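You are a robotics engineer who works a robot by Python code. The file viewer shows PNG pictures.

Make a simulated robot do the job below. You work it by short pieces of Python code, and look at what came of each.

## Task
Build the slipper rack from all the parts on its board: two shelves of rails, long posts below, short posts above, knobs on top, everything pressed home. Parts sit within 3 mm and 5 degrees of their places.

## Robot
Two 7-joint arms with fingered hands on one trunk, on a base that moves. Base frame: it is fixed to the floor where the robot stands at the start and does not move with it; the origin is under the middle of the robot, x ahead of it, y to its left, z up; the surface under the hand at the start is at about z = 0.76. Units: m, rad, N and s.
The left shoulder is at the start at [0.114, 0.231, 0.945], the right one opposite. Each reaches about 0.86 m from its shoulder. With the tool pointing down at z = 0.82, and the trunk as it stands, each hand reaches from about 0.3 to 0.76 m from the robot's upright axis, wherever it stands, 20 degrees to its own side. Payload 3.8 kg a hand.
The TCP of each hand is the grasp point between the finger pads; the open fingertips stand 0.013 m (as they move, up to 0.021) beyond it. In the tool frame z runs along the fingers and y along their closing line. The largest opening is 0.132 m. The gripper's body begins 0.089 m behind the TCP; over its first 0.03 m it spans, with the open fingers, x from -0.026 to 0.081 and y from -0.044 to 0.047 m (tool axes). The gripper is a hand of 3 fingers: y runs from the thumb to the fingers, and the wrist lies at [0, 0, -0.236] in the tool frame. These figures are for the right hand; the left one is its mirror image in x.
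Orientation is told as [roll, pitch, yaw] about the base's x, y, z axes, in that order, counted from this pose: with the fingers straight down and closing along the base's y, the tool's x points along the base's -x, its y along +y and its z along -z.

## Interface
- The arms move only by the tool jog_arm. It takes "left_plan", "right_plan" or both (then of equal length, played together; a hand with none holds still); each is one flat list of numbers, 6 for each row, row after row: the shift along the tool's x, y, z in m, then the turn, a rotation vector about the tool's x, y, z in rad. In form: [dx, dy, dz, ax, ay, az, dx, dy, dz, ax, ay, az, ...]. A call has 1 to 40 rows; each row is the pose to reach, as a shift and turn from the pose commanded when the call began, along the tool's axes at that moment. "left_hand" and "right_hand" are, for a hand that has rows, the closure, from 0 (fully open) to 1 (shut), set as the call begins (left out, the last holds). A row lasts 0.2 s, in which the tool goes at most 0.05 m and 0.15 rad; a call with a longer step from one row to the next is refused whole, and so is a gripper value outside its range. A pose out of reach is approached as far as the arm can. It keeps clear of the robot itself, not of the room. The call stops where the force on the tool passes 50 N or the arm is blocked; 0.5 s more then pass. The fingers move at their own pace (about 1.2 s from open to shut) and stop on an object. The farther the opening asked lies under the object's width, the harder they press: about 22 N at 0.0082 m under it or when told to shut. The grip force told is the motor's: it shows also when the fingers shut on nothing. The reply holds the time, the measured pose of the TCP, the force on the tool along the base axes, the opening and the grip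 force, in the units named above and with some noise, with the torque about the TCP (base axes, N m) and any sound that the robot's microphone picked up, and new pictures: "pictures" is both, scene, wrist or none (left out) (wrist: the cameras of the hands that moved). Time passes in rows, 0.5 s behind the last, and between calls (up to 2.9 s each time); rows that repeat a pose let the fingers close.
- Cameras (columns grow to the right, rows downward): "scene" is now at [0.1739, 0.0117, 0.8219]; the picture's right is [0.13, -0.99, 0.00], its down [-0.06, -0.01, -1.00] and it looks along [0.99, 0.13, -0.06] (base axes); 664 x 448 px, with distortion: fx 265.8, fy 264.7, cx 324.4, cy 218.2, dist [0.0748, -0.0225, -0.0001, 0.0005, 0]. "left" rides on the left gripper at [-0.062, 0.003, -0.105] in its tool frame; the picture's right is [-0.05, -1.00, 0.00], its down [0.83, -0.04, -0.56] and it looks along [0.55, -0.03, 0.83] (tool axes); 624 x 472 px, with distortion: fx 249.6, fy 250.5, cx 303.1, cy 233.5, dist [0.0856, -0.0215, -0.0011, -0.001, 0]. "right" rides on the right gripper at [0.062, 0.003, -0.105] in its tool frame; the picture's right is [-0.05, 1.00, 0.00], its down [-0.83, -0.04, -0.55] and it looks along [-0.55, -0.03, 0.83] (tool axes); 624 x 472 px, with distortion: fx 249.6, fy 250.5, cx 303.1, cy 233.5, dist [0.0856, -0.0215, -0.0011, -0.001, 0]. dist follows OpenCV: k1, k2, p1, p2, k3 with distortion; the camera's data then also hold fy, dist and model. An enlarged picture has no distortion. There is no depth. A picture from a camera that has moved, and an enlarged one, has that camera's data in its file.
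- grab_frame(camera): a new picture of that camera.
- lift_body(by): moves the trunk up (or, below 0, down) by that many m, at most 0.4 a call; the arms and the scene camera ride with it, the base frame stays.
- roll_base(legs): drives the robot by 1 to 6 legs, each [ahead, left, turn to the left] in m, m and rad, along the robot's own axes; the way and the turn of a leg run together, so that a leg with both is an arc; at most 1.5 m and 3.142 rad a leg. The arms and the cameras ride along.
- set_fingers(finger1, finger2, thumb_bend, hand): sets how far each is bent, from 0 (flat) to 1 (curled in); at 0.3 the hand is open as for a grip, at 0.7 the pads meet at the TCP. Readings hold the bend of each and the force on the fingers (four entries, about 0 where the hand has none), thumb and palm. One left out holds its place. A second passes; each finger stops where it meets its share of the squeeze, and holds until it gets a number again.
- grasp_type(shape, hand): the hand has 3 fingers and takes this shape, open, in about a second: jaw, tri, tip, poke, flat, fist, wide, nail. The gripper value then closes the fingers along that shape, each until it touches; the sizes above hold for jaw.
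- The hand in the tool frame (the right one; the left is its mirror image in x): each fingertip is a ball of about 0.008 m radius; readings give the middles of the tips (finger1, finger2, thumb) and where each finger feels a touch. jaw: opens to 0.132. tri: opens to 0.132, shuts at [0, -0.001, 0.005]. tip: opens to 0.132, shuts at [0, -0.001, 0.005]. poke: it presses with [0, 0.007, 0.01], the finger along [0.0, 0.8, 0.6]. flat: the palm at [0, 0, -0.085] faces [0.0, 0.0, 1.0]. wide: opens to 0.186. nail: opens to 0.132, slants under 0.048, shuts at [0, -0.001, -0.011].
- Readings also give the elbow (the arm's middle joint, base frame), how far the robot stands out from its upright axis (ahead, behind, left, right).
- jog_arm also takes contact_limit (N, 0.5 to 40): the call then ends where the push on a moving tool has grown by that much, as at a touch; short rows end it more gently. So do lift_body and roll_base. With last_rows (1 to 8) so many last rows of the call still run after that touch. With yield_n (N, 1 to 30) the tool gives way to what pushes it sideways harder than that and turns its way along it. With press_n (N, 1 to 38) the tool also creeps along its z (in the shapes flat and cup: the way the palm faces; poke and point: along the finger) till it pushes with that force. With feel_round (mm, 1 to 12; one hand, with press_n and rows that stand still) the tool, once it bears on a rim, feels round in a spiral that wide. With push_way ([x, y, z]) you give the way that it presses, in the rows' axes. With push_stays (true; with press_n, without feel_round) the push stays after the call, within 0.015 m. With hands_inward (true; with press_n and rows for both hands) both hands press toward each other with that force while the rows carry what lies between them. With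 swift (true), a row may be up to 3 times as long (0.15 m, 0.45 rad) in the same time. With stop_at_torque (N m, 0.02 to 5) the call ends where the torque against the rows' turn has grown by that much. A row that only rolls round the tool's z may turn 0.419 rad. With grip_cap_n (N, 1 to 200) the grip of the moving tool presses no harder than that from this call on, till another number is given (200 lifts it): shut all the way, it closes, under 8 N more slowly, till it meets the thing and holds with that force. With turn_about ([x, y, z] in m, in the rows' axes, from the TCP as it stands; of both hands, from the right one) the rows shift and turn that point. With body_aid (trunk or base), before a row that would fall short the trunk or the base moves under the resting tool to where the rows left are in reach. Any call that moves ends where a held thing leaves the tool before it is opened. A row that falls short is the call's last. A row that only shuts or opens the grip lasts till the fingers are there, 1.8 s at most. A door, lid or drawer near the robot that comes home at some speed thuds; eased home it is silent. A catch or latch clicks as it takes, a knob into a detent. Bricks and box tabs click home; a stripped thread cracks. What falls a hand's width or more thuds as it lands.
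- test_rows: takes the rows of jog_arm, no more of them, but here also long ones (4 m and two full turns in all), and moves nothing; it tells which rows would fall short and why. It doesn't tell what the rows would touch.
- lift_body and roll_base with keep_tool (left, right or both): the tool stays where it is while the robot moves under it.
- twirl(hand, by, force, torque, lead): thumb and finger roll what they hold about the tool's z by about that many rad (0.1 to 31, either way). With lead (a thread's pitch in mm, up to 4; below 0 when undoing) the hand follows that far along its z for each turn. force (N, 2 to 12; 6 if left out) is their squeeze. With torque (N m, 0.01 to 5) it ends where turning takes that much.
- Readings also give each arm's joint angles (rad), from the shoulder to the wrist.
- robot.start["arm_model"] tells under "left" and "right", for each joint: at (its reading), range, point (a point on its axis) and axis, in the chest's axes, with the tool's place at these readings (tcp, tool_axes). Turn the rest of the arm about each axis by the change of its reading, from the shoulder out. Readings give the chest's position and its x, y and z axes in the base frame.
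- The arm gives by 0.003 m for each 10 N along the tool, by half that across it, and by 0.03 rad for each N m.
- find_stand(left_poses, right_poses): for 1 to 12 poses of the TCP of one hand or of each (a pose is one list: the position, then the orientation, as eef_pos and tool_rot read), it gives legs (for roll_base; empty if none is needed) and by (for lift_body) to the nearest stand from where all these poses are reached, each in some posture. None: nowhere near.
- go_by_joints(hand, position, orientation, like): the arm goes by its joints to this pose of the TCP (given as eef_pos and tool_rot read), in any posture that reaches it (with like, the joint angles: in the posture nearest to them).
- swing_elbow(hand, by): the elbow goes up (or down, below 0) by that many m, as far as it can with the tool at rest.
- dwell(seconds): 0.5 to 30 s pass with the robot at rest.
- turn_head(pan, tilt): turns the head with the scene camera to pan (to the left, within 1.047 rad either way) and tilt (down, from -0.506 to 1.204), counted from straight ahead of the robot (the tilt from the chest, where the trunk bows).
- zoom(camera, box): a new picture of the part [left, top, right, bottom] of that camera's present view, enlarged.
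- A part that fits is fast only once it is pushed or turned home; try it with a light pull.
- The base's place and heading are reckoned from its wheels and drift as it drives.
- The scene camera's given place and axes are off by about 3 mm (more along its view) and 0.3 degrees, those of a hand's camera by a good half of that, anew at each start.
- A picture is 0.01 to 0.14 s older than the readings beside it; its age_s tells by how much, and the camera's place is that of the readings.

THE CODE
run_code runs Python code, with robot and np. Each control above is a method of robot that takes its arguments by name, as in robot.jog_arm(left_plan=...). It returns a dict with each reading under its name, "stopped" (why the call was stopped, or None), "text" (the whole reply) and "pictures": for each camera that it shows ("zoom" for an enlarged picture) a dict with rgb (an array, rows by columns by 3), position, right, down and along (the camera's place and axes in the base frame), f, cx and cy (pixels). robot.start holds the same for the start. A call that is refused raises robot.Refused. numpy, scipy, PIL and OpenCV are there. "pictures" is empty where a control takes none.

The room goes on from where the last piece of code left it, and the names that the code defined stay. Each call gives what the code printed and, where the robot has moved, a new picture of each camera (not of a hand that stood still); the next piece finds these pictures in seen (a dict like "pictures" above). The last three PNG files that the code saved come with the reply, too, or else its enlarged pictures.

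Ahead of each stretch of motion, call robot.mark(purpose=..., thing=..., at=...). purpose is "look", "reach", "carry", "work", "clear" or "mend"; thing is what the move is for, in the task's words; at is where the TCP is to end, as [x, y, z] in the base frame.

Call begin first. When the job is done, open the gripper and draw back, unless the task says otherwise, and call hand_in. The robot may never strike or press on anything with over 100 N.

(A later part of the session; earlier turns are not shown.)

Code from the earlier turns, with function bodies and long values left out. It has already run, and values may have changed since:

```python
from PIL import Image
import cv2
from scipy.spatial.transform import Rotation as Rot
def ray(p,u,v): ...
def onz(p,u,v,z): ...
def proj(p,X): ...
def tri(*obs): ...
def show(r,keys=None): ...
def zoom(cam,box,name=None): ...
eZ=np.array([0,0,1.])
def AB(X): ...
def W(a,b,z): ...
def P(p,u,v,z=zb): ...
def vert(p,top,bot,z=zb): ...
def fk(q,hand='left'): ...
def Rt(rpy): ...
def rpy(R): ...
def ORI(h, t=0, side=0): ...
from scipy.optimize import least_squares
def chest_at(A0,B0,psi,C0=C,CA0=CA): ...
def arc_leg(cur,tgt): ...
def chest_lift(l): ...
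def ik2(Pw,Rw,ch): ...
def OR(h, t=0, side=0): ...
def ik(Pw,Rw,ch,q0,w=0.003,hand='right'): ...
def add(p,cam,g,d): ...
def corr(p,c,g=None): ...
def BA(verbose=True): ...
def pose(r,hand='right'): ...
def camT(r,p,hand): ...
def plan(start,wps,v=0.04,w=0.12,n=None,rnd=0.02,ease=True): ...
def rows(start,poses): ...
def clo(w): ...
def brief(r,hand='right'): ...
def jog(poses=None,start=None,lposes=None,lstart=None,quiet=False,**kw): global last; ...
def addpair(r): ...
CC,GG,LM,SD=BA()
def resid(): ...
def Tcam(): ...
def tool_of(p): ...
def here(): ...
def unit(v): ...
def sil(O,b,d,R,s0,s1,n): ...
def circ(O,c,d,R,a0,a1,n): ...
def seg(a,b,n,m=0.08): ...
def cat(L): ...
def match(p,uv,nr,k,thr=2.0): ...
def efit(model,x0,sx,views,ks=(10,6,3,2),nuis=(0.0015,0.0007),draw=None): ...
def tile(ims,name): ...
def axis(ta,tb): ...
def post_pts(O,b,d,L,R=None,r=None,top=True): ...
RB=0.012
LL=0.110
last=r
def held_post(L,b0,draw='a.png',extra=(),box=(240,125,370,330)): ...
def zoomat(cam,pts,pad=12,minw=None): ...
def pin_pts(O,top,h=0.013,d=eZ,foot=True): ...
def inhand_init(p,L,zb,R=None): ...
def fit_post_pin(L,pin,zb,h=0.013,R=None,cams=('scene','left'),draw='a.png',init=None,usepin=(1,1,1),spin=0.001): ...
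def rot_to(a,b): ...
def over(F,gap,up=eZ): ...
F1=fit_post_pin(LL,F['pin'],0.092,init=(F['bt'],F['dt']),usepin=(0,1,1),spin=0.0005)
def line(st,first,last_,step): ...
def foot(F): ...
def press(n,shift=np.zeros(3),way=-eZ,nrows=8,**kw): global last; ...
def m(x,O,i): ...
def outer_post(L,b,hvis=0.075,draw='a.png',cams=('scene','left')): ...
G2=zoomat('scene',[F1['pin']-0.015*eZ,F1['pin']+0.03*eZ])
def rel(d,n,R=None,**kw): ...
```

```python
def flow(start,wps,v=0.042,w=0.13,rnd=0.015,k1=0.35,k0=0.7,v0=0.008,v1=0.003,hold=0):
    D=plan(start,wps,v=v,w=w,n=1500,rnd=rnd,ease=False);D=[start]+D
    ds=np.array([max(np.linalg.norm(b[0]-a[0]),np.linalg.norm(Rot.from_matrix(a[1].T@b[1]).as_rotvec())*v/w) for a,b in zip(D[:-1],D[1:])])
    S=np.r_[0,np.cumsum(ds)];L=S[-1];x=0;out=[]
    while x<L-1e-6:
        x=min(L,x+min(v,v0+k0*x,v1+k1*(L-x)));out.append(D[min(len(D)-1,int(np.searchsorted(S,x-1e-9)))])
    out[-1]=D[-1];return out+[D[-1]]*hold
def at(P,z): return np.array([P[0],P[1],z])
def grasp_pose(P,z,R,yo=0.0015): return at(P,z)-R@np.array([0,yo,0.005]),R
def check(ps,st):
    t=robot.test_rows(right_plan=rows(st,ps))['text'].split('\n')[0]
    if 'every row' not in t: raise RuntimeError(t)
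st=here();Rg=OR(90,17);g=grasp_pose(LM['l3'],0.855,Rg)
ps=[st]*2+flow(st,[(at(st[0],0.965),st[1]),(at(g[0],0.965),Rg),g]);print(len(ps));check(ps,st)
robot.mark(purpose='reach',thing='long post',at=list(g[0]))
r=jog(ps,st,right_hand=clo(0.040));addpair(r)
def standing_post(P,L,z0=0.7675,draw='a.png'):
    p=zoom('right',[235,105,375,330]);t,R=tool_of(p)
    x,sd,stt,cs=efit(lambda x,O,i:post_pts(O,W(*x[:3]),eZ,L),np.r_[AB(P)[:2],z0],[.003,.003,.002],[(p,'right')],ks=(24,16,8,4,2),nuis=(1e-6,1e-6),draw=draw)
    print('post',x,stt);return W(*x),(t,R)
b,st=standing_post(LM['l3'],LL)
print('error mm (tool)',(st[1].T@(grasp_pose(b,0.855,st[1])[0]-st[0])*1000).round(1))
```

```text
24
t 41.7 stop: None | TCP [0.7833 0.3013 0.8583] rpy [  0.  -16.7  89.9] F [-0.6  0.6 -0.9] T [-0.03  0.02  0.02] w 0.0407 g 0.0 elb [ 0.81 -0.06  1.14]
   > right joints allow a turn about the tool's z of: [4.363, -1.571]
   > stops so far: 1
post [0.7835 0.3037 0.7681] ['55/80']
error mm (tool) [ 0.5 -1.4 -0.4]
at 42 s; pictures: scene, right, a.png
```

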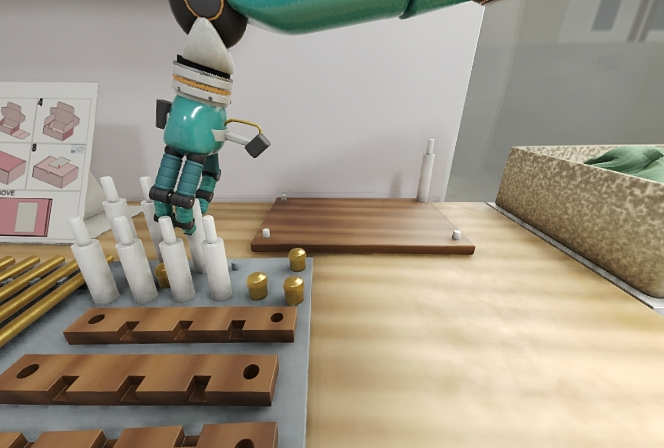

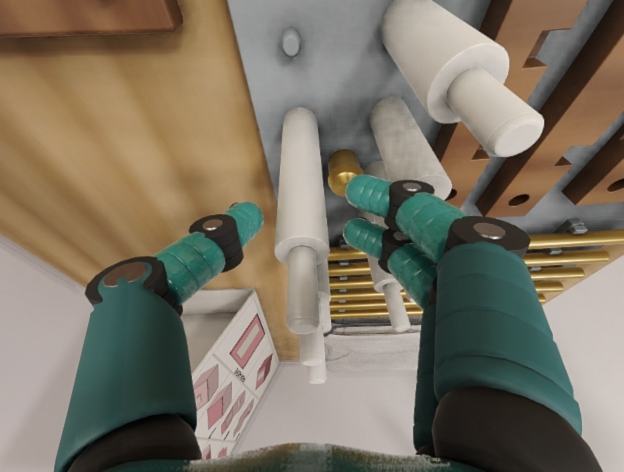

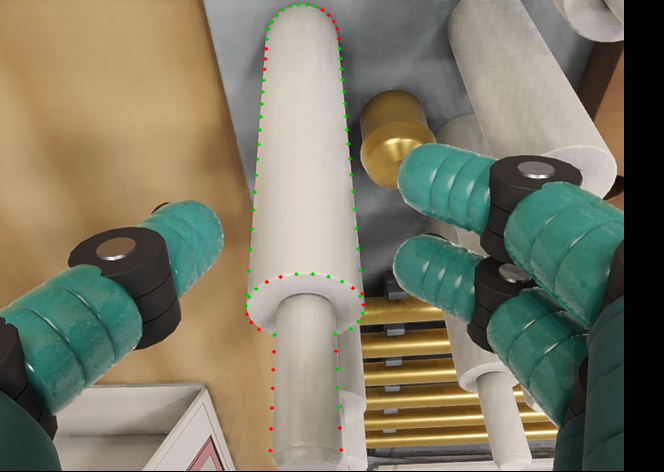

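```python
def close_at(tg,st,n=5,**kw):
    r=jog([tg]*n,st,right_hand=1.0,**kw);print('   tips',r['right_fingertips'],r['right_finger forces']);return r
r=close_at(grasp_pose(b,0.855,st[1],0.003),st);addpair(r)
st=here();Rp=OR(50,17);tg=grasp_pose(LM['FL'],0.935,Rp,0.003)
ps=flow(st,[(at(st[0],0.94),st[1]),tg],hold=1,rnd=0.012);check(ps,st)
robot.mark(purpose='carry',thing='long post',at=list(at(tg[0],0.874)))
r=jog(ps,st);addpair(r);print(r['right_fingertips'],r['right_finger forces'])
p=zoom('right',[225,70,385,350],'a.png')
```

```text
t 43.2 stop: None | TCP [0.7861 0.2994 0.8591] rpy [  0.  -16.7  89.9] F [-0.1 -0.  -0.5] T [-0.    0.01 -0.02] w 0.0162 g 18.6 elb [ 0.81 -0.06  1.14]
   > right joints allow a turn about the tool's z of: [4.363, -1.571]
   > stops so far: 1
   tips [[0.0122, 0.0168, 0.0045], [-0.0131, 0.0158, 0.0046], [0.0, -0.0163, 0.0044]] [2.5, 3.1, 0.0, 0.0, 6.1, 0.1]
t 46.6 stop: None | TCP [1.0572 0.2247 0.9404] rpy [ -0.2 -17.3  50.2] F [ 1.4 -1.4  0.1] T [-0.01 -0.    0.  ] w 0.0162 g 21.7 elb [ 0.81 -0.05  1.16]
   > right joints allow a turn about the tool's z of: [4.538, -1.396]
   > stops so far: 1
[[0.0119, 0.0157, 0.005], [-0.0131, 0.0158, 0.0046], [0.0001, -0.0135, 0.0034]] [10.1, 10.3, 0.1, 0.0, 19.8, 0.0]
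at 47 s; pictures: scene, right, a.png
```

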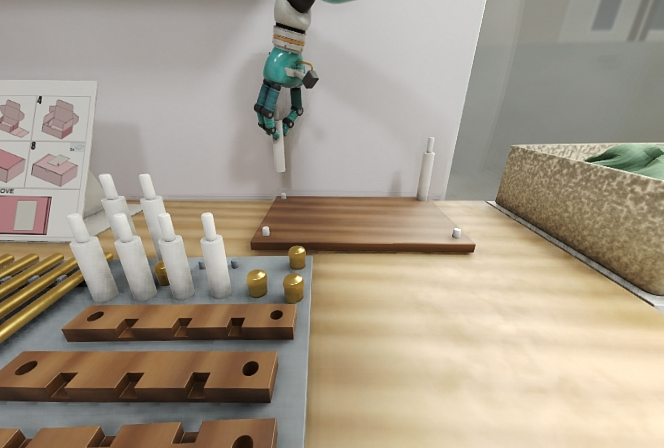

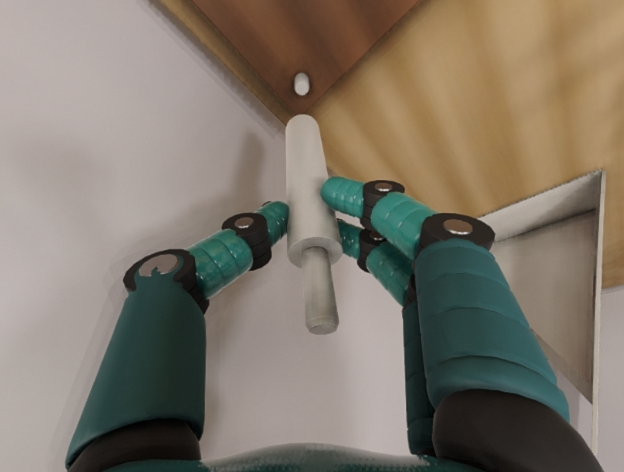

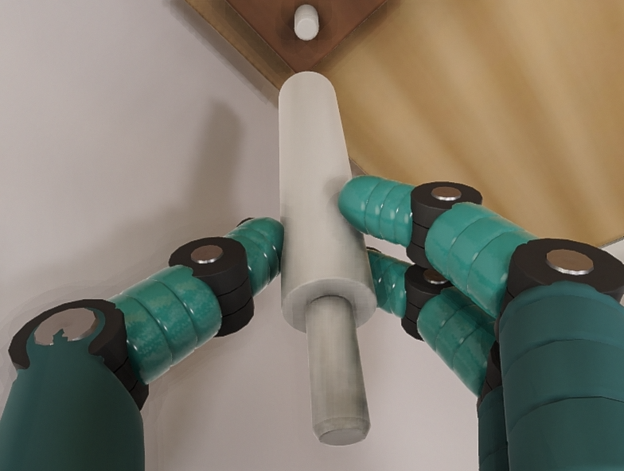

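```python
NUIS={'scene':(0.0006,0.0004),'left':(0.0008,0.0005),'right':(0.004,0.002)}
def efit(model,x0,sx,views,ks=(10,6,3,2),nuis=None,draw=None):
    x0=np.array(x0,float);sx=np.array(sx,float);nx=len(x0)
    keys=[(cam,tuple(np.round(p['position'],4))) for p,cam in views];gk=sorted(set(keys));gi=[gk.index(k) for k in keys]
    sn=np.concatenate([np.repeat(nuis or NUIS[k[0]],3) for k in gk]);S=np.r_[sx,sn];y=np.zeros(len(S))
    def cams(y): return [corr(p,CC[cam]+(y*S)[nx+6*g:nx+6*g+6]) for (p,cam),g in zip(views,gi)]
    for k in ks:
        M=[];x=x0+y[:nx]*sx
        for i,q in enumerate(cams(y)):
            X,T=model(x,q['position'],i);uv=proj(q,X);tv=proj(q,X+1e-4*T)-uv;tv/=np.linalg.norm(tv,axis=1)[:,None]+1e-12;nr=np.c_[tv[:,1],-tv[:,0]]
            m,w=match(views[i][0],uv,nr,k);M.append((m,nr,w))
        def f(y):
            x=x0+y[:nx]*sx;res=[]
            for i,q in enumerate(cams(y)):
                m,nr,w=M[i];e=((proj(q,model(x,q['position'],i)[0])-m)*nr).sum(1);c=max(0.6,k/4)
                res.append(w*np.sign(e)*c*np.sqrt(np.log1p((e/c)**2))/1.0)
            return np.r_[np.concatenate(res),y]
        so=least_squares(f,y,method='trf',diff_step=None,max_nfev=30,xtol=1e-4,ftol=1e-5);y=so.x
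    x=x0+y[:nx]*sx;sd=np.sqrt(np.diag(np.linalg.inv(so.jac.T@so.jac)))[:nx]*sx;ims=[];stats=[]
    for i,q in enumerate(cams(y)):
        m,nr,w=M[i];uv=proj(q,model(x,q['position'],i)[0]);e=((uv-m)*nr).sum(1);good=(w>0)&(abs(e)<1)
        stats.append('%d/%d'%(good.sum(),len(e)));im=views[i][0]['rgb'].copy()
        for (u,v),g in zip(uv,good):
            if abs(u)<5e3 and abs(v)<5e3: cv2.circle(im,(int(u*16),int(v*16)),20,(0,200,0) if g else (255,0,0),-1,cv2.LINE_AA,4)
        ims.append(im)
    if draw: tile(ims,draw)
    return x,sd,stats,cams(y)
def gradscore(p):
    I=cv2.GaussianBlur(p['rgb'].astype(np.float32),(0,0),1.5);gx=cv2.Sobel(I,cv2.CV_32F,1,0)/8;gy=cv2.Sobel(I,cv2.CV_32F,0,1)/8
    def sc(q,X,T):
        uv=proj(q,X);tv=proj(q,X+1e-4*T)-uv;tv/=np.linalg.norm(tv,axis=1)[:,None]
        u=np.clip(uv[:,0].round().astype(int),0,I.shape[1]-1);w=np.clip(uv[:,1].round().astype(int),0,I.shape[0]-1)
        return np.minimum(np.linalg.norm(gx[w,u]*tv[:,1:2]-gy[w,u]*tv[:,0:1],axis=1),6).mean()
    return sc
def cem(f,mu,sg,n0=2000,n=400,it=7):
    rng=np.random.default_rng(0);mu=np.array(mu,float);sg=np.array(sg,float)
    for i in range(it):
        V=mu+sg*rng.standard_normal((n if i else n0,len(mu)));sc=np.array([f(v) for v in V]);el=V[np.argsort(-sc)[:20]];mu=el[:8].mean(0);sg=0.6*el.std(0)+0.25*sg
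    return el[0]
def inhand_init(p,L,zb):
    t,Rw=tool_of(p);q=corr(p,CC['right']);sc=gradscore(p);ey=unit(Rw[:,1]*[1,1,0]);ex=np.cross(ey,-eZ)
    def bd(v):
        d=unit(eZ+v[2]*ex+v[3]*ey);return t+Rw@np.array([v[0],v[1],0.005])-d*(zb+v[4]),d
    return bd(cem(lambda v:sc(q,*post_pts(q['position'],*bd(v),L)),[0,0.003,0,0.02,0],[.001,.0012,.03,.03,.0015]))
def tool_fitted(p,c):
    t,Rw=tool_of(p);q0=corr(p,CC['right']);Rq0=np.array([q0['right'],q0['down'],q0['along']]).T;Rq=np.array([c['right'],c['down'],c['along']]).T
    G=Rq@Rq0.T;return c['position']+G@(t-q0['position']),G@Rw
def fit_post_pin(L,pin,zb,h=0.013,cams=('scene','left'),draw='a.png',init=None,usepin=(1,1,1),spin=0.001,box=(230,70,380,330)):
    p=zoom('right',box);t,Rw=tool_of(p)
    if init is None: b,d=inhand_init(p,L,zb)
    else: b,d=t+Rw@init['bt'],Rw@init['dt']
    views=[(p,'right')]+[(zoomat(c,[pin-0.015*eZ,b+zb*d]),c) for c in cams]
    def m(x,O,i):
        bb,dd=W(*x[:3]),axis(x[3],x[4])
        out=[post_pts(O,bb,dd,L) if i==0 else cat([sil(O,bb,dd,RB,0.002,zb-0.014,16),circ(O,bb,dd,RB,-70,70,10)])]
        if usepin[i]: out.append(pin_pts(O,W(*x[5:8]),h))
        return cat(out)
    da=AB(d)
    x,sd,stt,cs=efit(m,np.r_[AB(b),da[0]/da[2],da[1]/da[2],AB(pin)],[.003,.003,.003,.03,.03,spin,spin,spin],views,ks=(10,7,4,2),draw=draw)
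    b=W(*x[:3]);d=axis(x[3],x[4]);pn=W(*x[5:8]);tf,Rf=tool_fitted(p,cs[0])
    print('foot',x[:3],'lean',np.degrees(x[3:5]).round(2),'pin',x[5:8],'foot-pin mm',((x[:3]-x[5:8])*1000).round(2),stt,'hand pose err mm',(AB(t-tf)*1000).round(1))
    return dict(b=b,d=d,pin=pn,tool=(tf,Rf),bt=Rf.T@(b-tf),dt=Rf.T@d,views=views)
F=fit_post_pin(LL,LM['FL'],0.0875);print(F['bt'],F['dt'])
```

```text
foot [1.06   0.2313 0.8497] lean [-3.72 -0.62] pin [1.0558 0.2268 0.7949] foot-pin mm [ 4.17  4.45 54.85] ['89/110', '71/72', '67/72'] hand pose err mm [ 1.6 -1.5 -0.5]
[0.021  0.0011 0.0883] [-0.2518  0.0425 -0.9668]
at 47 s; pictures: a.png
```

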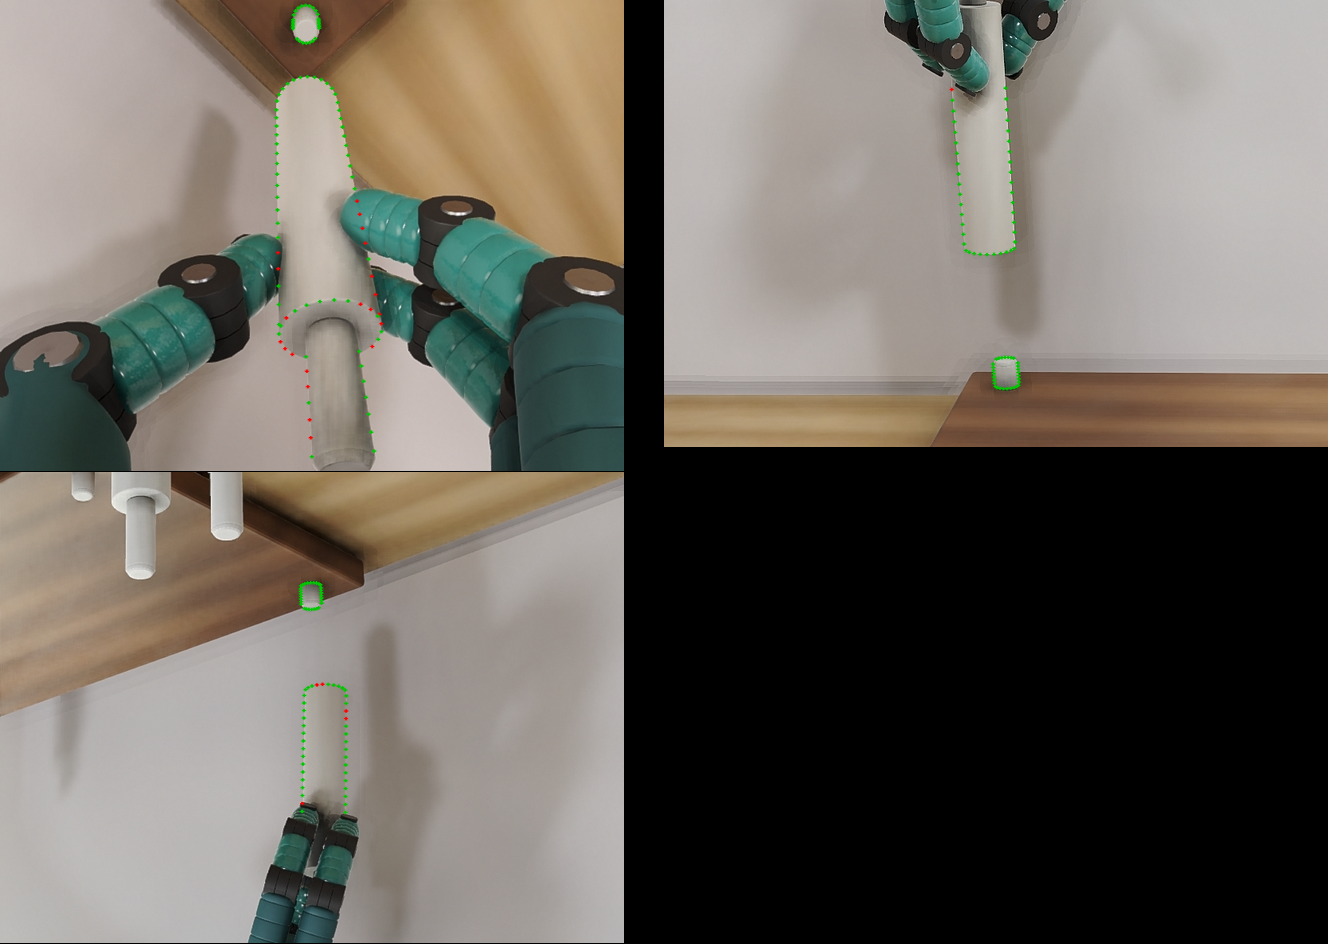

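```python
ps=flow(F['tool'],[over(F,0.005)],v=0.025,hold=1);check(ps,F['tool'])
r=jog(ps,F['tool']);addpair(r)
F1=fit_post_pin(LL,F['pin'],0.0875,init=F,usepin=(0,1,1),spin=0.0005);print(F1['bt'],F1['dt'])
```

```text
t 48.1 stop: None | TCP [1.0562 0.2222 0.8897] rpy [  2.6 -14.3  49.6] F [ 0.8 -0.7 -1. ] T [ 0.02  0.02 -0.02] w 0.0161 g 21.7 elb [ 0.81 -0.03  1.14]
   > right joints allow a turn about the tool's z of: [4.538, -1.396]
   > stops so far: 1
foot [1.0546 0.2273 0.7998] lean [ 0.09 -0.1 ] pin [1.0558 0.2268 0.7947] foot-pin mm [-1.22  0.44  5.11] ['60/80', '69/72', '61/72'] hand pose err mm [ 0.9 -0.9 -1.8]
[0.0208 0.001  0.0887] [-0.2476  0.0417 -0.968 ]
at 48 s; pictures: scene, right, a.png
```

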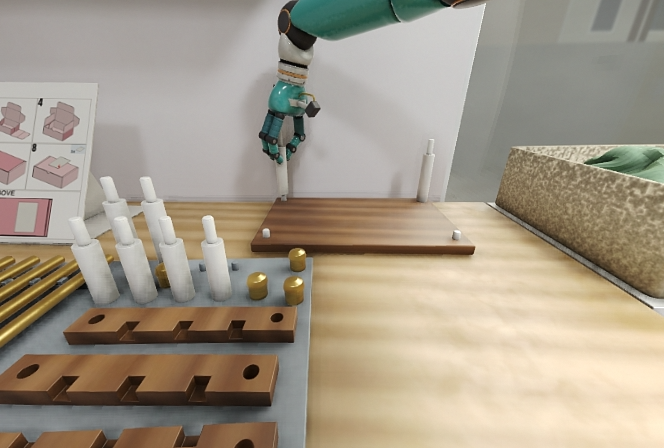

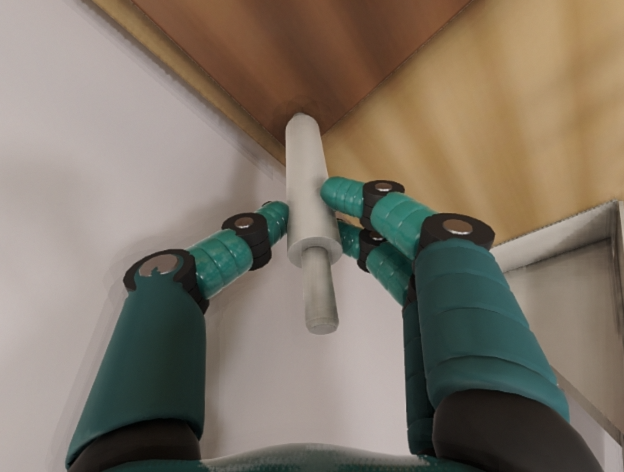

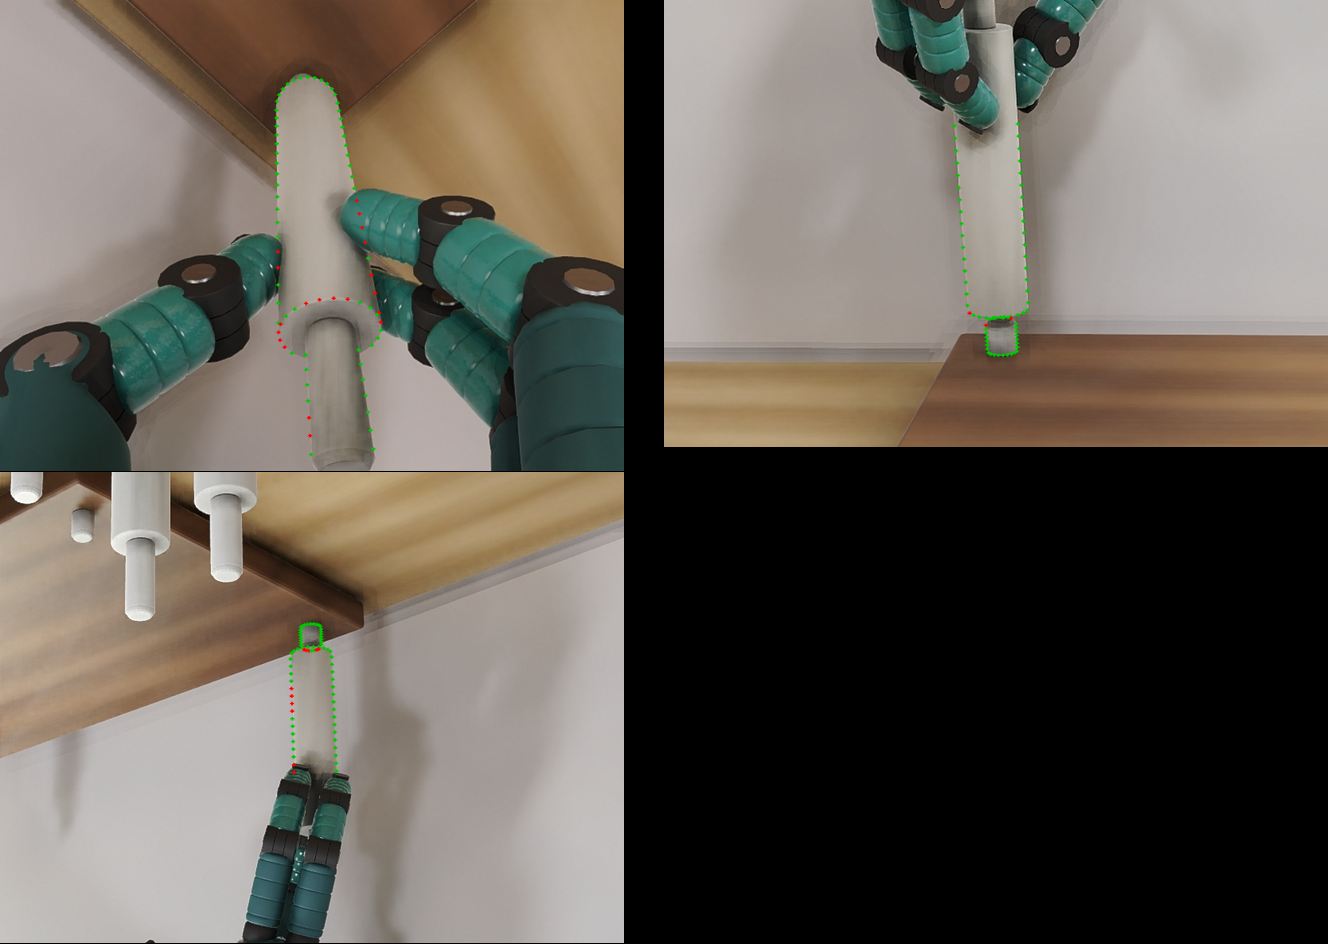

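```python
def slide_on(F1,depth=0.0135,lim=6):
    gap=(F1['b']-F1['pin'])[2]
    ps=[over(F1,max(0.003,gap-0.001))]+line(None,over(F1,0.002),over(F1,-depth),0.0025)
    return jog(ps,F1['tool'],contact_limit=lim)
robot.mark(purpose='work',thing='long post',at=list(over(F1,-0.013)[0]))
r=slide_on(F1);addpair(r)
x=outer_post(LL,F1['pin']-0.012*eZ,hvis=0.07)
if x[2]<F1['pin'][2]-0.009:
    r=press(20,shift=W(-x[3]*0.0875,-x[4]*0.0875,0),nrows=6)
    x=outer_post(LL,F1['pin']-0.013*eZ,hvis=0.07)
    if 'snap' in r['text']:
        r=rel(eZ*0.003,3);x=outer_post(LL,F1['pin']-0.013*eZ,hvis=0.07)
```

```text
t 50.3 stop: None | TCP [1.0602 0.2219 0.8714] rpy [  2.6 -14.4  49.5] F [-0.6  0.7  3. ] T [ 0.01 -0.01  0.  ] w 0.0162 g 22.1 elb [ 0.81 -0.03  1.12]
   > right joints allow a turn about the tool's z of: [4.538, -1.396]
   > stops so far: 1
outer: foot [1.0554 0.2266 0.7827] lean [ 0.12 -0.15] ['42/42', '34/42']
t 51.7 stop: None | TCP [1.0592 0.2213 0.87  ] rpy [  2.8 -14.9  49.5] F [-3.5 -1.8 20.2] T [0.01 0.05 0.06] w 0.0167 g 22.3 elb [ 0.81 -0.03  1.12]
   > right joints allow a turn about the tool's z of: [4.538, -1.396]
   > heard: snap
   > stops so far: 1
   mean F [-3.46, -0.53, 16.58] moved mm [-1.5  0.7 -1.6] fingers [14.8, 12.4, 0.0, 0.0, 23.5, 0.1]
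outer: foot [1.0537 0.2266 0.7825] lean [-0.27 -0.08] ['42/42', '32/42']
t 52.4 stop: None | TCP [1.0589 0.2214 0.8702] rpy [  2.5 -14.7  49.5] F [-2.4 -1.6 15.8] T [-0.02  0.06  0.04] w 0.0165 g 21.9 elb [ 0.81 -0.03  1.12]
   > right joints allow a turn about the tool's z of: [4.538, -1.396]
   > stops so far: 1
outer: foot [1.0562 0.2271 0.7816] lean [-0.32 -0.06] ['42/42', '30/42']
at 52 s; pictures: scene, right, a.png
```

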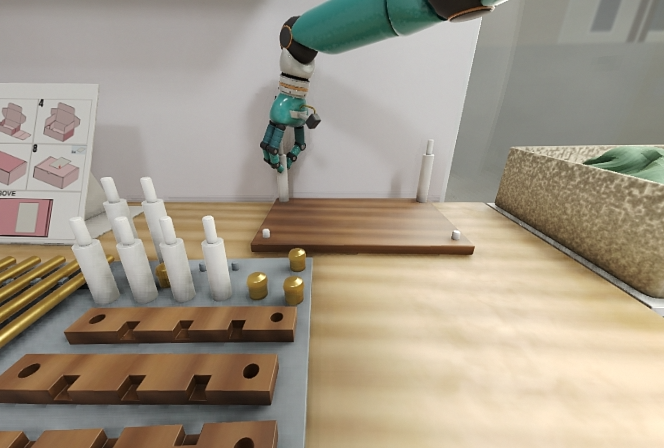

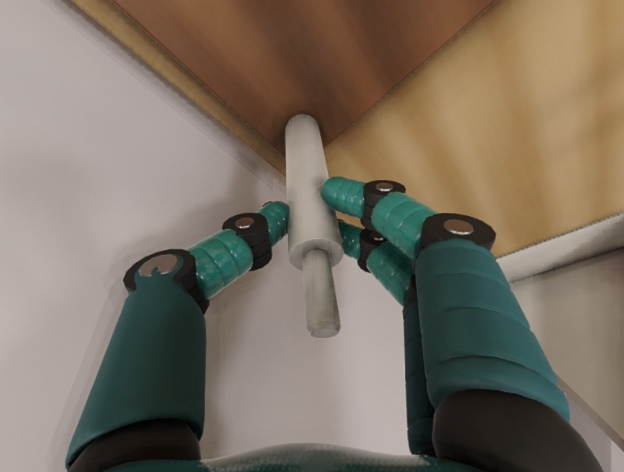

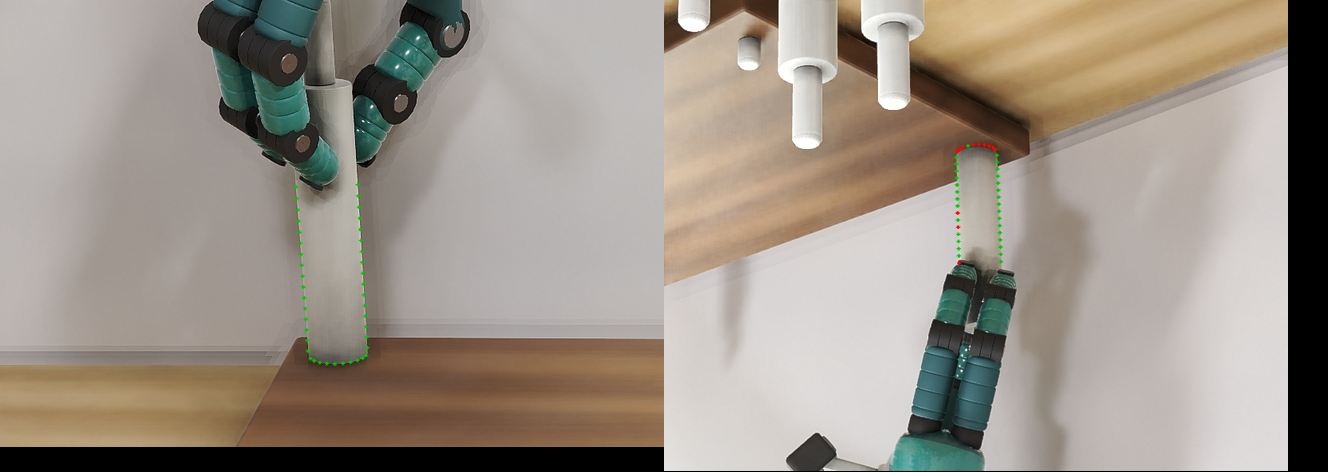

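```python
r=rel(eZ*0.009,4);print(r.get('right_mean force'));x=outer_post(LL,F1['pin']-0.013*eZ,hvis=0.07)
```

```text
t 53.3 stop: None | TCP [1.0594 0.2209 0.8709] rpy [  2.5 -14.2  49.6] F [-3.4 -1.1  2.6] T [0.01 0.03 0.04] w 0.0163 g 21.9 elb [ 0.81 -0.03  1.13]
   > right joints allow a turn about the tool's z of: [4.538, -1.396]
   > stops so far: 1
None
outer: foot [1.0558 0.2271 0.7816] lean [-0.43 -0.01] ['42/42', '26/42']
at 53 s; pictures: scene, a.png
```

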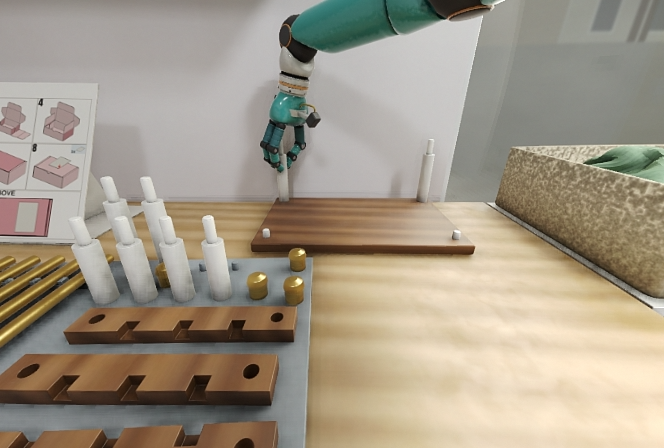

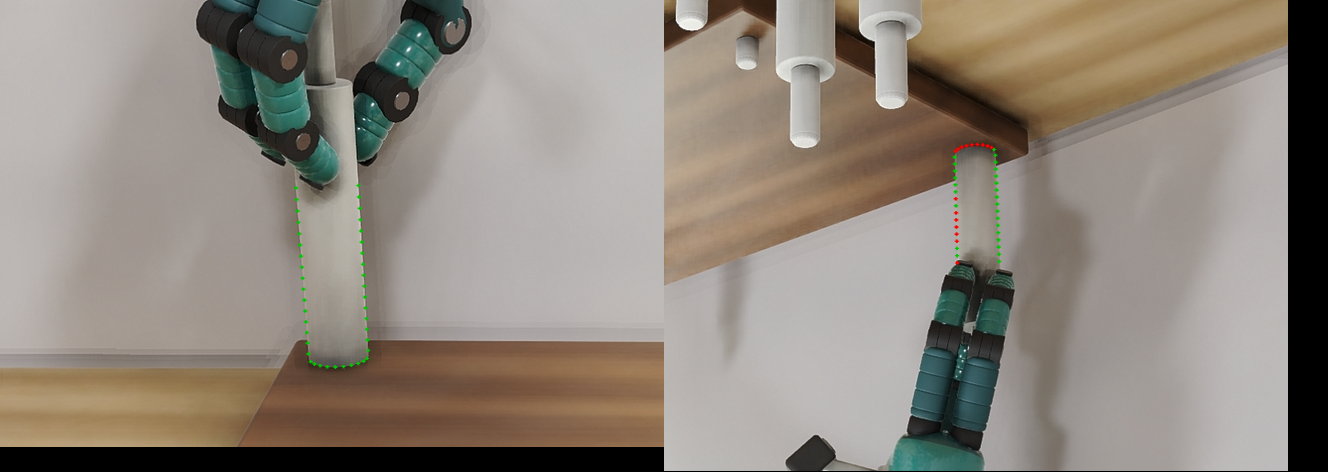

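```python
def Fz(r): return r['right_wrist_force'][2]
r=rel(eZ*0.004,3);x=outer_post(LL,F1['pin']-0.013*eZ,hvis=0.07)
if Fz(r)<-1.8 and x[2]<0.7832:
    st=here();Rg=OR(90,0);g=grasp_pose(LM['l2'],0.855,Rg,0.003)
    ps=[st]*2+flow(st,[(at(st[0],0.965),st[1]),(at(g[0],0.965),Rg),g]);print(len(ps));check(ps,st)
    robot.mark(purpose='reach',thing='long post',at=list(g[0]))
    r=jog(ps,st,right_hand=clo(0.040));addpair(r)
    b,st=standing_post(LM['l2'],LL)
    print('error mm (tool)',(st[1].T@(grasp_pose(b,0.855,st[1],0.003)[0]-st[0])*1000).round(1))
```

```text
t 54.2 stop: None | TCP [1.0606 0.2205 0.8731] rpy [  2.5 -14.2  49.6] F [-0.2 -0.8 -6.2] T [-0.04  0.02  0.  ] w 0.0153 g 21.9 elb [ 0.81 -0.03  1.13]
   > right joints allow a turn about the tool's z of: [4.538, -1.396]
   > stops so far: 1
outer: foot [1.0572 0.2258 0.7824] lean [-0.6  -0.14] ['42/42', '37/42']
20
t 59.7 stop: None | TCP [0.7809 0.3514 0.8619] rpy [ 0.1 -0.1 89.9] F [ 0.4 -0.2  0.2] T [0.02 0.03 0.01] w 0.04 g 0.1 elb [0.78 0.05 1.14]
   > right joints allow a turn about the tool's z of: [4.363, -1.396]
   > stops so far: 1
post [0.7803 0.349  0.7676] ['62/80']
error mm (tool) [ 1.4 -2.1  2.8]
at 60 s; pictures: scene, right, a.png
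```

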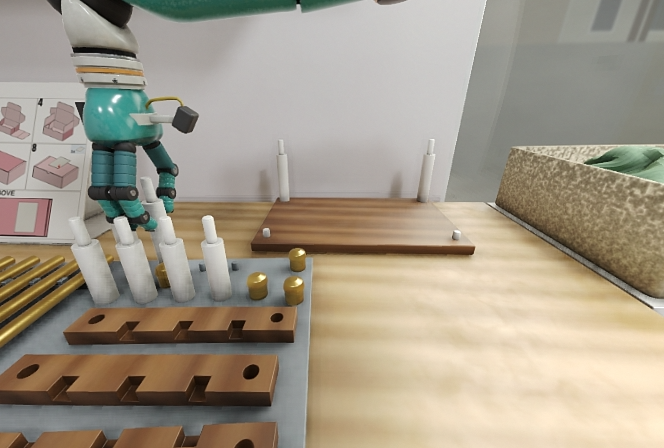

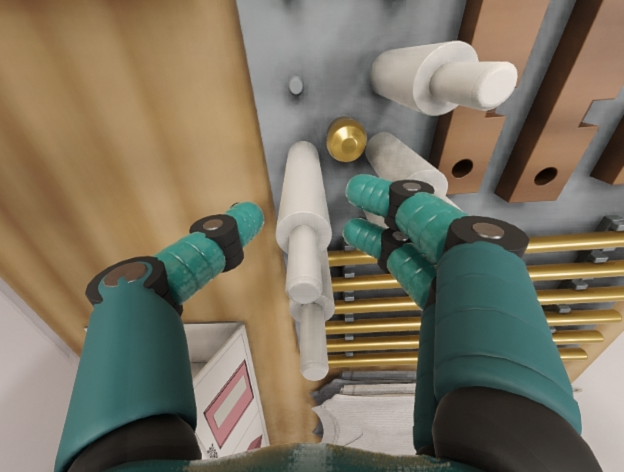

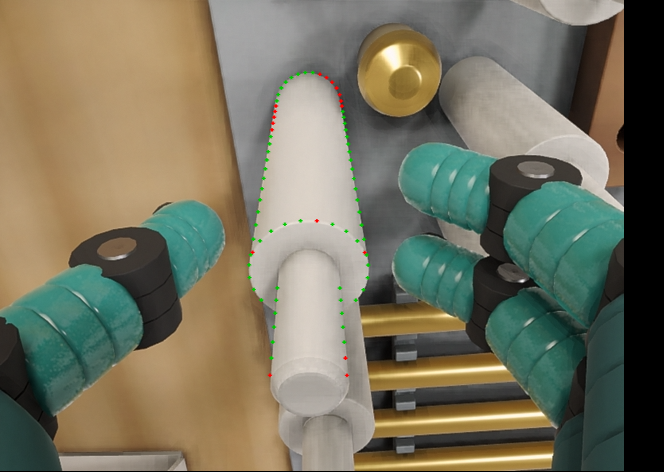

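```python
def good(stt,f=0.6): return all(int(s.split('/')[0])>=f*int(s.split('/')[1]) for s in stt)
r=close_at(grasp_pose(b,0.855,st[1],0.003),st);addpair(r)
st=here();Rp=OR(60,0);tg=grasp_pose(LM['NR'],0.938,Rp,0.001)
ps=flow(st,[(at(st[0],0.943),st[1]),tg],hold=1,rnd=0.012);check(ps,st)
robot.mark(purpose='carry',thing='long post',at=list(at(tg[0],0.874)))
r=jog(ps,st);addpair(r)
F=fit_post_pin(LL,LM['NR'],0.0875,draw='b.png',spin=0.002);print(F['bt'],F['dt'])
```

```text
t 61.1 stop: None | TCP [0.7844 0.3478 0.8604] rpy [ 0.1 -0.2 89.9] F [ 0.1 -1.2 -0.1] T [ 0.01 -0.01 -0.03] w 0.0143 g 22.3 elb [0.78 0.05 1.13]
   > right joints allow a turn about the tool's z of: [4.363, -1.396]
   > stops so far: 1
   tips [[0.0125, 0.0127, 0.007], [-0.0124, 0.0137, 0.0054], [-0.0001, -0.0192, 0.0039]] [2.1, 1.7, 0.1, 0.0, 3.9, 0.1]
t 65.2 stop: None | TCP [ 0.8672 -0.1048  0.9422] rpy [ 0.1 -0.1 60. ] F [-0.4  0.3 -0.9] T [-0.01 -0.    0.  ] w 0.0149 g 22.0 elb [ 0.68 -0.33  1.25]
   > right joints allow a turn about the tool's z of: [4.712, -1.222]
   > stops so far: 1
foot [ 0.8685 -0.1034  0.8503] lean [-1.2   0.34] pin [ 0.8664 -0.1035  0.7953] foot-pin mm [ 2.07  0.03 55.07] ['87/110', '68/72', '66/72'] hand pose err mm [-0.4 -0.9 -0.6]
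[-0.0008  0.0001  0.0918] [ 0.006   0.0236 -0.9997]
at 65 s; pictures: scene, right, b.png
```

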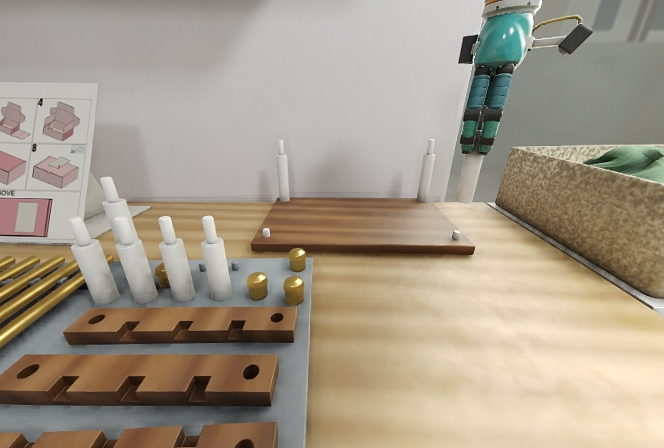

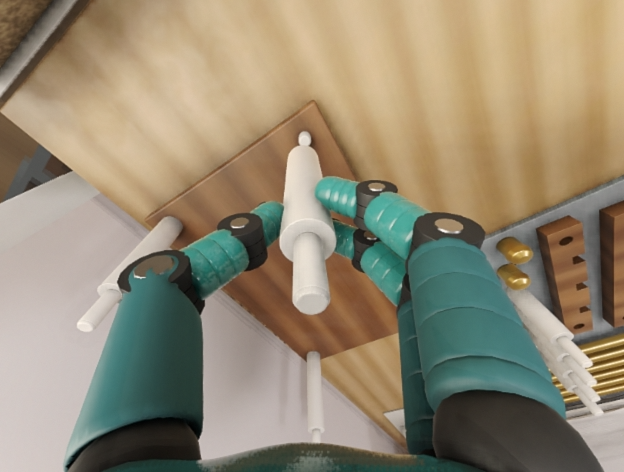

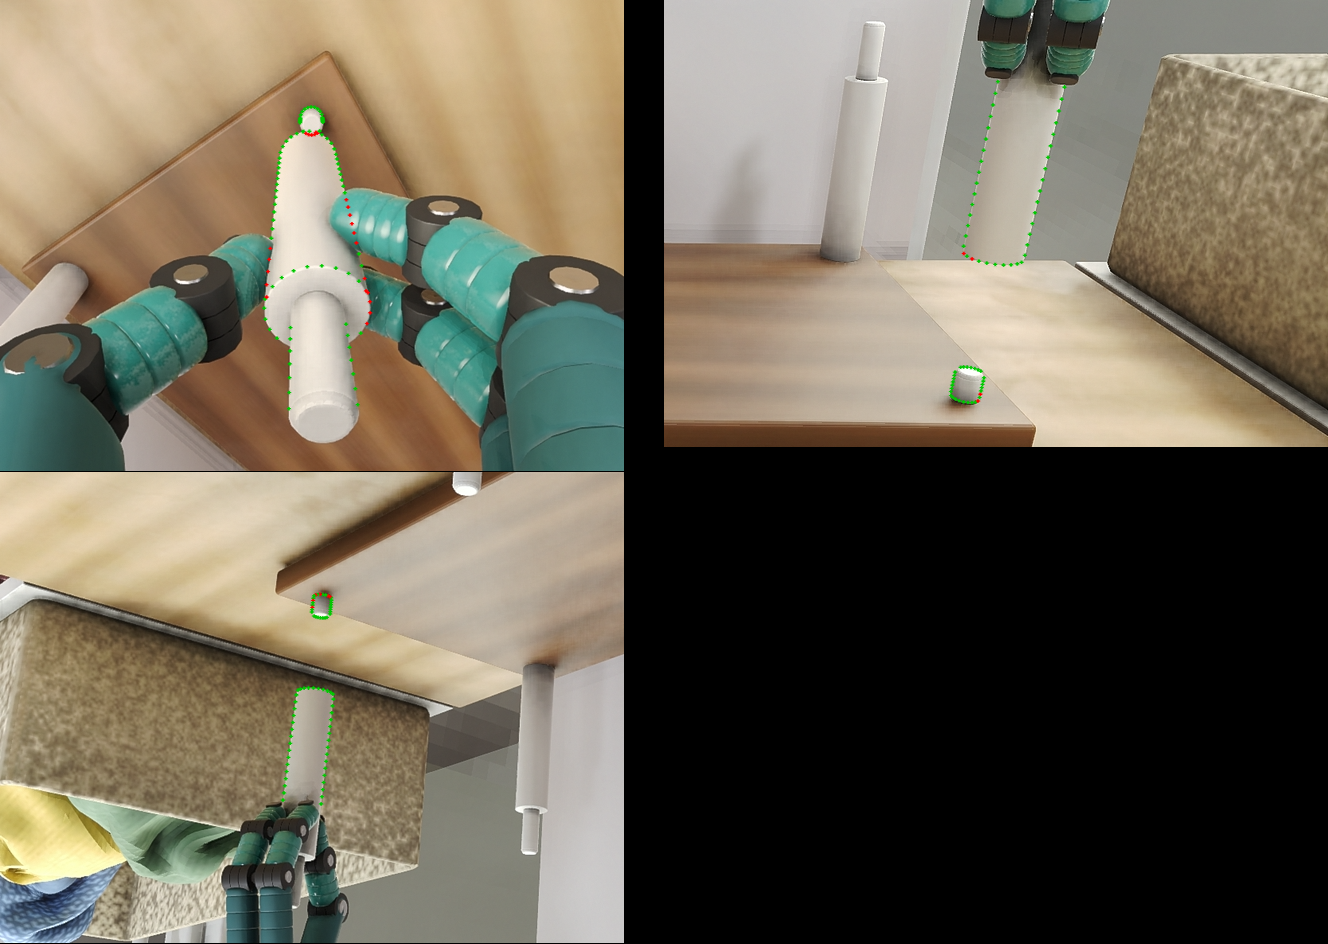

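```python
def pull(k0=2.2):
    f0=Fz(last);d=(f0+2)/k0*1e-3;r=rel(eZ*d,4);f1=Fz(r);tot=0
    for i in range(2):
        if f1<=-1.8: break
        d=min(0.005,(f1+3)/2.3*1e-3);r=rel(eZ*d,2);f1=Fz(r)
    return f1
def seat_post(F,L,zb,h=0.013,thing='long post',cams=('scene','left'),box=(230,70,380,330)):
    global F1
    ps=flow(F['tool'],[over(F,0.005)],v=0.025,hold=1);check(ps,F['tool'])
    r=jog(ps,F['tool']);addpair(r)
    F1=fit_post_pin(L,F['pin'],zb,h=h,init=F,usepin=(0,1,1),spin=0.0005,draw='b.png',cams=cams,box=box)
    if np.linalg.norm((F1['b']-F1['pin'])[:2])>0.004: print('check the fit');return False
    robot.mark(purpose='work',thing=thing,at=list(over(F1,-h)[0]))
    r=slide_on(F1,depth=h+0.0005)
    x=outer_post(L,F1['pin']-(h-0.001)*eZ,hvis=zb-0.016)
    if x[2]>F1['pin'][2]-h+0.004 or r['stopped']: print('not down');return False
    r=press(20,shift=W(-x[3]*zb,-x[4]*zb,0)*0.8,nrows=6)
    x=outer_post(L,F1['pin']-h*eZ,hvis=zb-0.016)
    if 'snap' not in r['text']: print('no snap');return False
    f=pull();x2=outer_post(L,F1['pin']-h*eZ,hvis=zb-0.016)
    print('pull',f,'rise mm',(x2[2]-x[2])*1000);return f<=-1.8
ok=seat_post(F,LL,0.0875);print(ok)
```

```text
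t 66.9 stop: None | TCP [ 0.8683 -0.1063  0.8916] rpy [ 1.2  0.2 60.1] F [-0.1 -0.4 -0.7] T [ 0.   -0.01  0.01] w 0.015 g 21.9 elb [ 0.69 -0.32  1.24]
   > right joints allow a turn about the tool's z of: [4.538, -1.222]
   > stops so far: 1
foot [ 0.8677 -0.1027  0.8003] lean [-0.24 -0.07] pin [ 0.8663 -0.1035  0.7949] foot-pin mm [1.36 0.83 5.39] ['64/80', '62/72', '66/72'] hand pose err mm [-1.4 -1.  -0.6]
t 69.2 stop: None | TCP [ 0.8675 -0.1049  0.8719] rpy [ 1.5  0.5 60.1] F [-0.   0.6  3.2] T [-0.03 -0.   -0.02] w 0.015 g 21.9 elb [ 0.7  -0.31  1.24]
   > right joints allow a turn about the tool's z of: [4.538, -1.222]
   > stops so far: 1
outer: foot [ 0.8675 -0.1043  0.7816] lean [0.48 0.11] ['38/42', '31/42']
t 70.6 stop: None | TCP [ 0.8663 -0.1062  0.8712] rpy [ 1.3  0.2 60. ] F [-1.4 -2.7 18.6] T [-0.08  0.   -0.01] w 0.0158 g 22.0 elb [ 0.7  -0.31  1.24]
   > right joints allow a turn about the tool's z of: [4.538, -1.222]
   > heard: snap
   > stops so far: 1
   mean F [-0.93, -2.37, 17.58] moved mm [ 1.9 -0.8 -0.8] fingers [13.6, 12.4, 0.1, 0.0, 25.8, 0.0]
outer: foot [ 0.8645 -0.1027  0.7824] lean [0.17 0.06] ['30/42', '37/42']
t 71.5 stop: None | TCP [ 0.8675 -0.1062  0.8722] rpy [ 1.5  0.5 60.1] F [ 1.1 -1.7  0.9] T [-0.04  0.01 -0.02] w 0.0157 g 22.1 elb [ 0.7  -0.32  1.24]
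   > right joints allow a turn about the tool's z of: [4.538, -1.222]
   > stops so far: 1
t 72.0 stop: None | TCP [ 0.8667 -0.1053  0.8722] rpy [ 1.7  0.5 60.1] F [-0.  -1.5 -4.3] T [0.01 0.01 0.  ] w 0.0153 g 22.3 elb [ 0.7  -0.31  1.24]
   > right joints allow a turn about the tool's z of: [4.538, -1.222]
   > stops so far: 1
outer: foot [ 0.8626 -0.1017  0.7829] lean [-0.11  0.12] ['33/42', '37/42']
pull -4.3 rise mm 0.46291044196722364
True
at 72 s; pictures: scene, right, b.png, a.png
```

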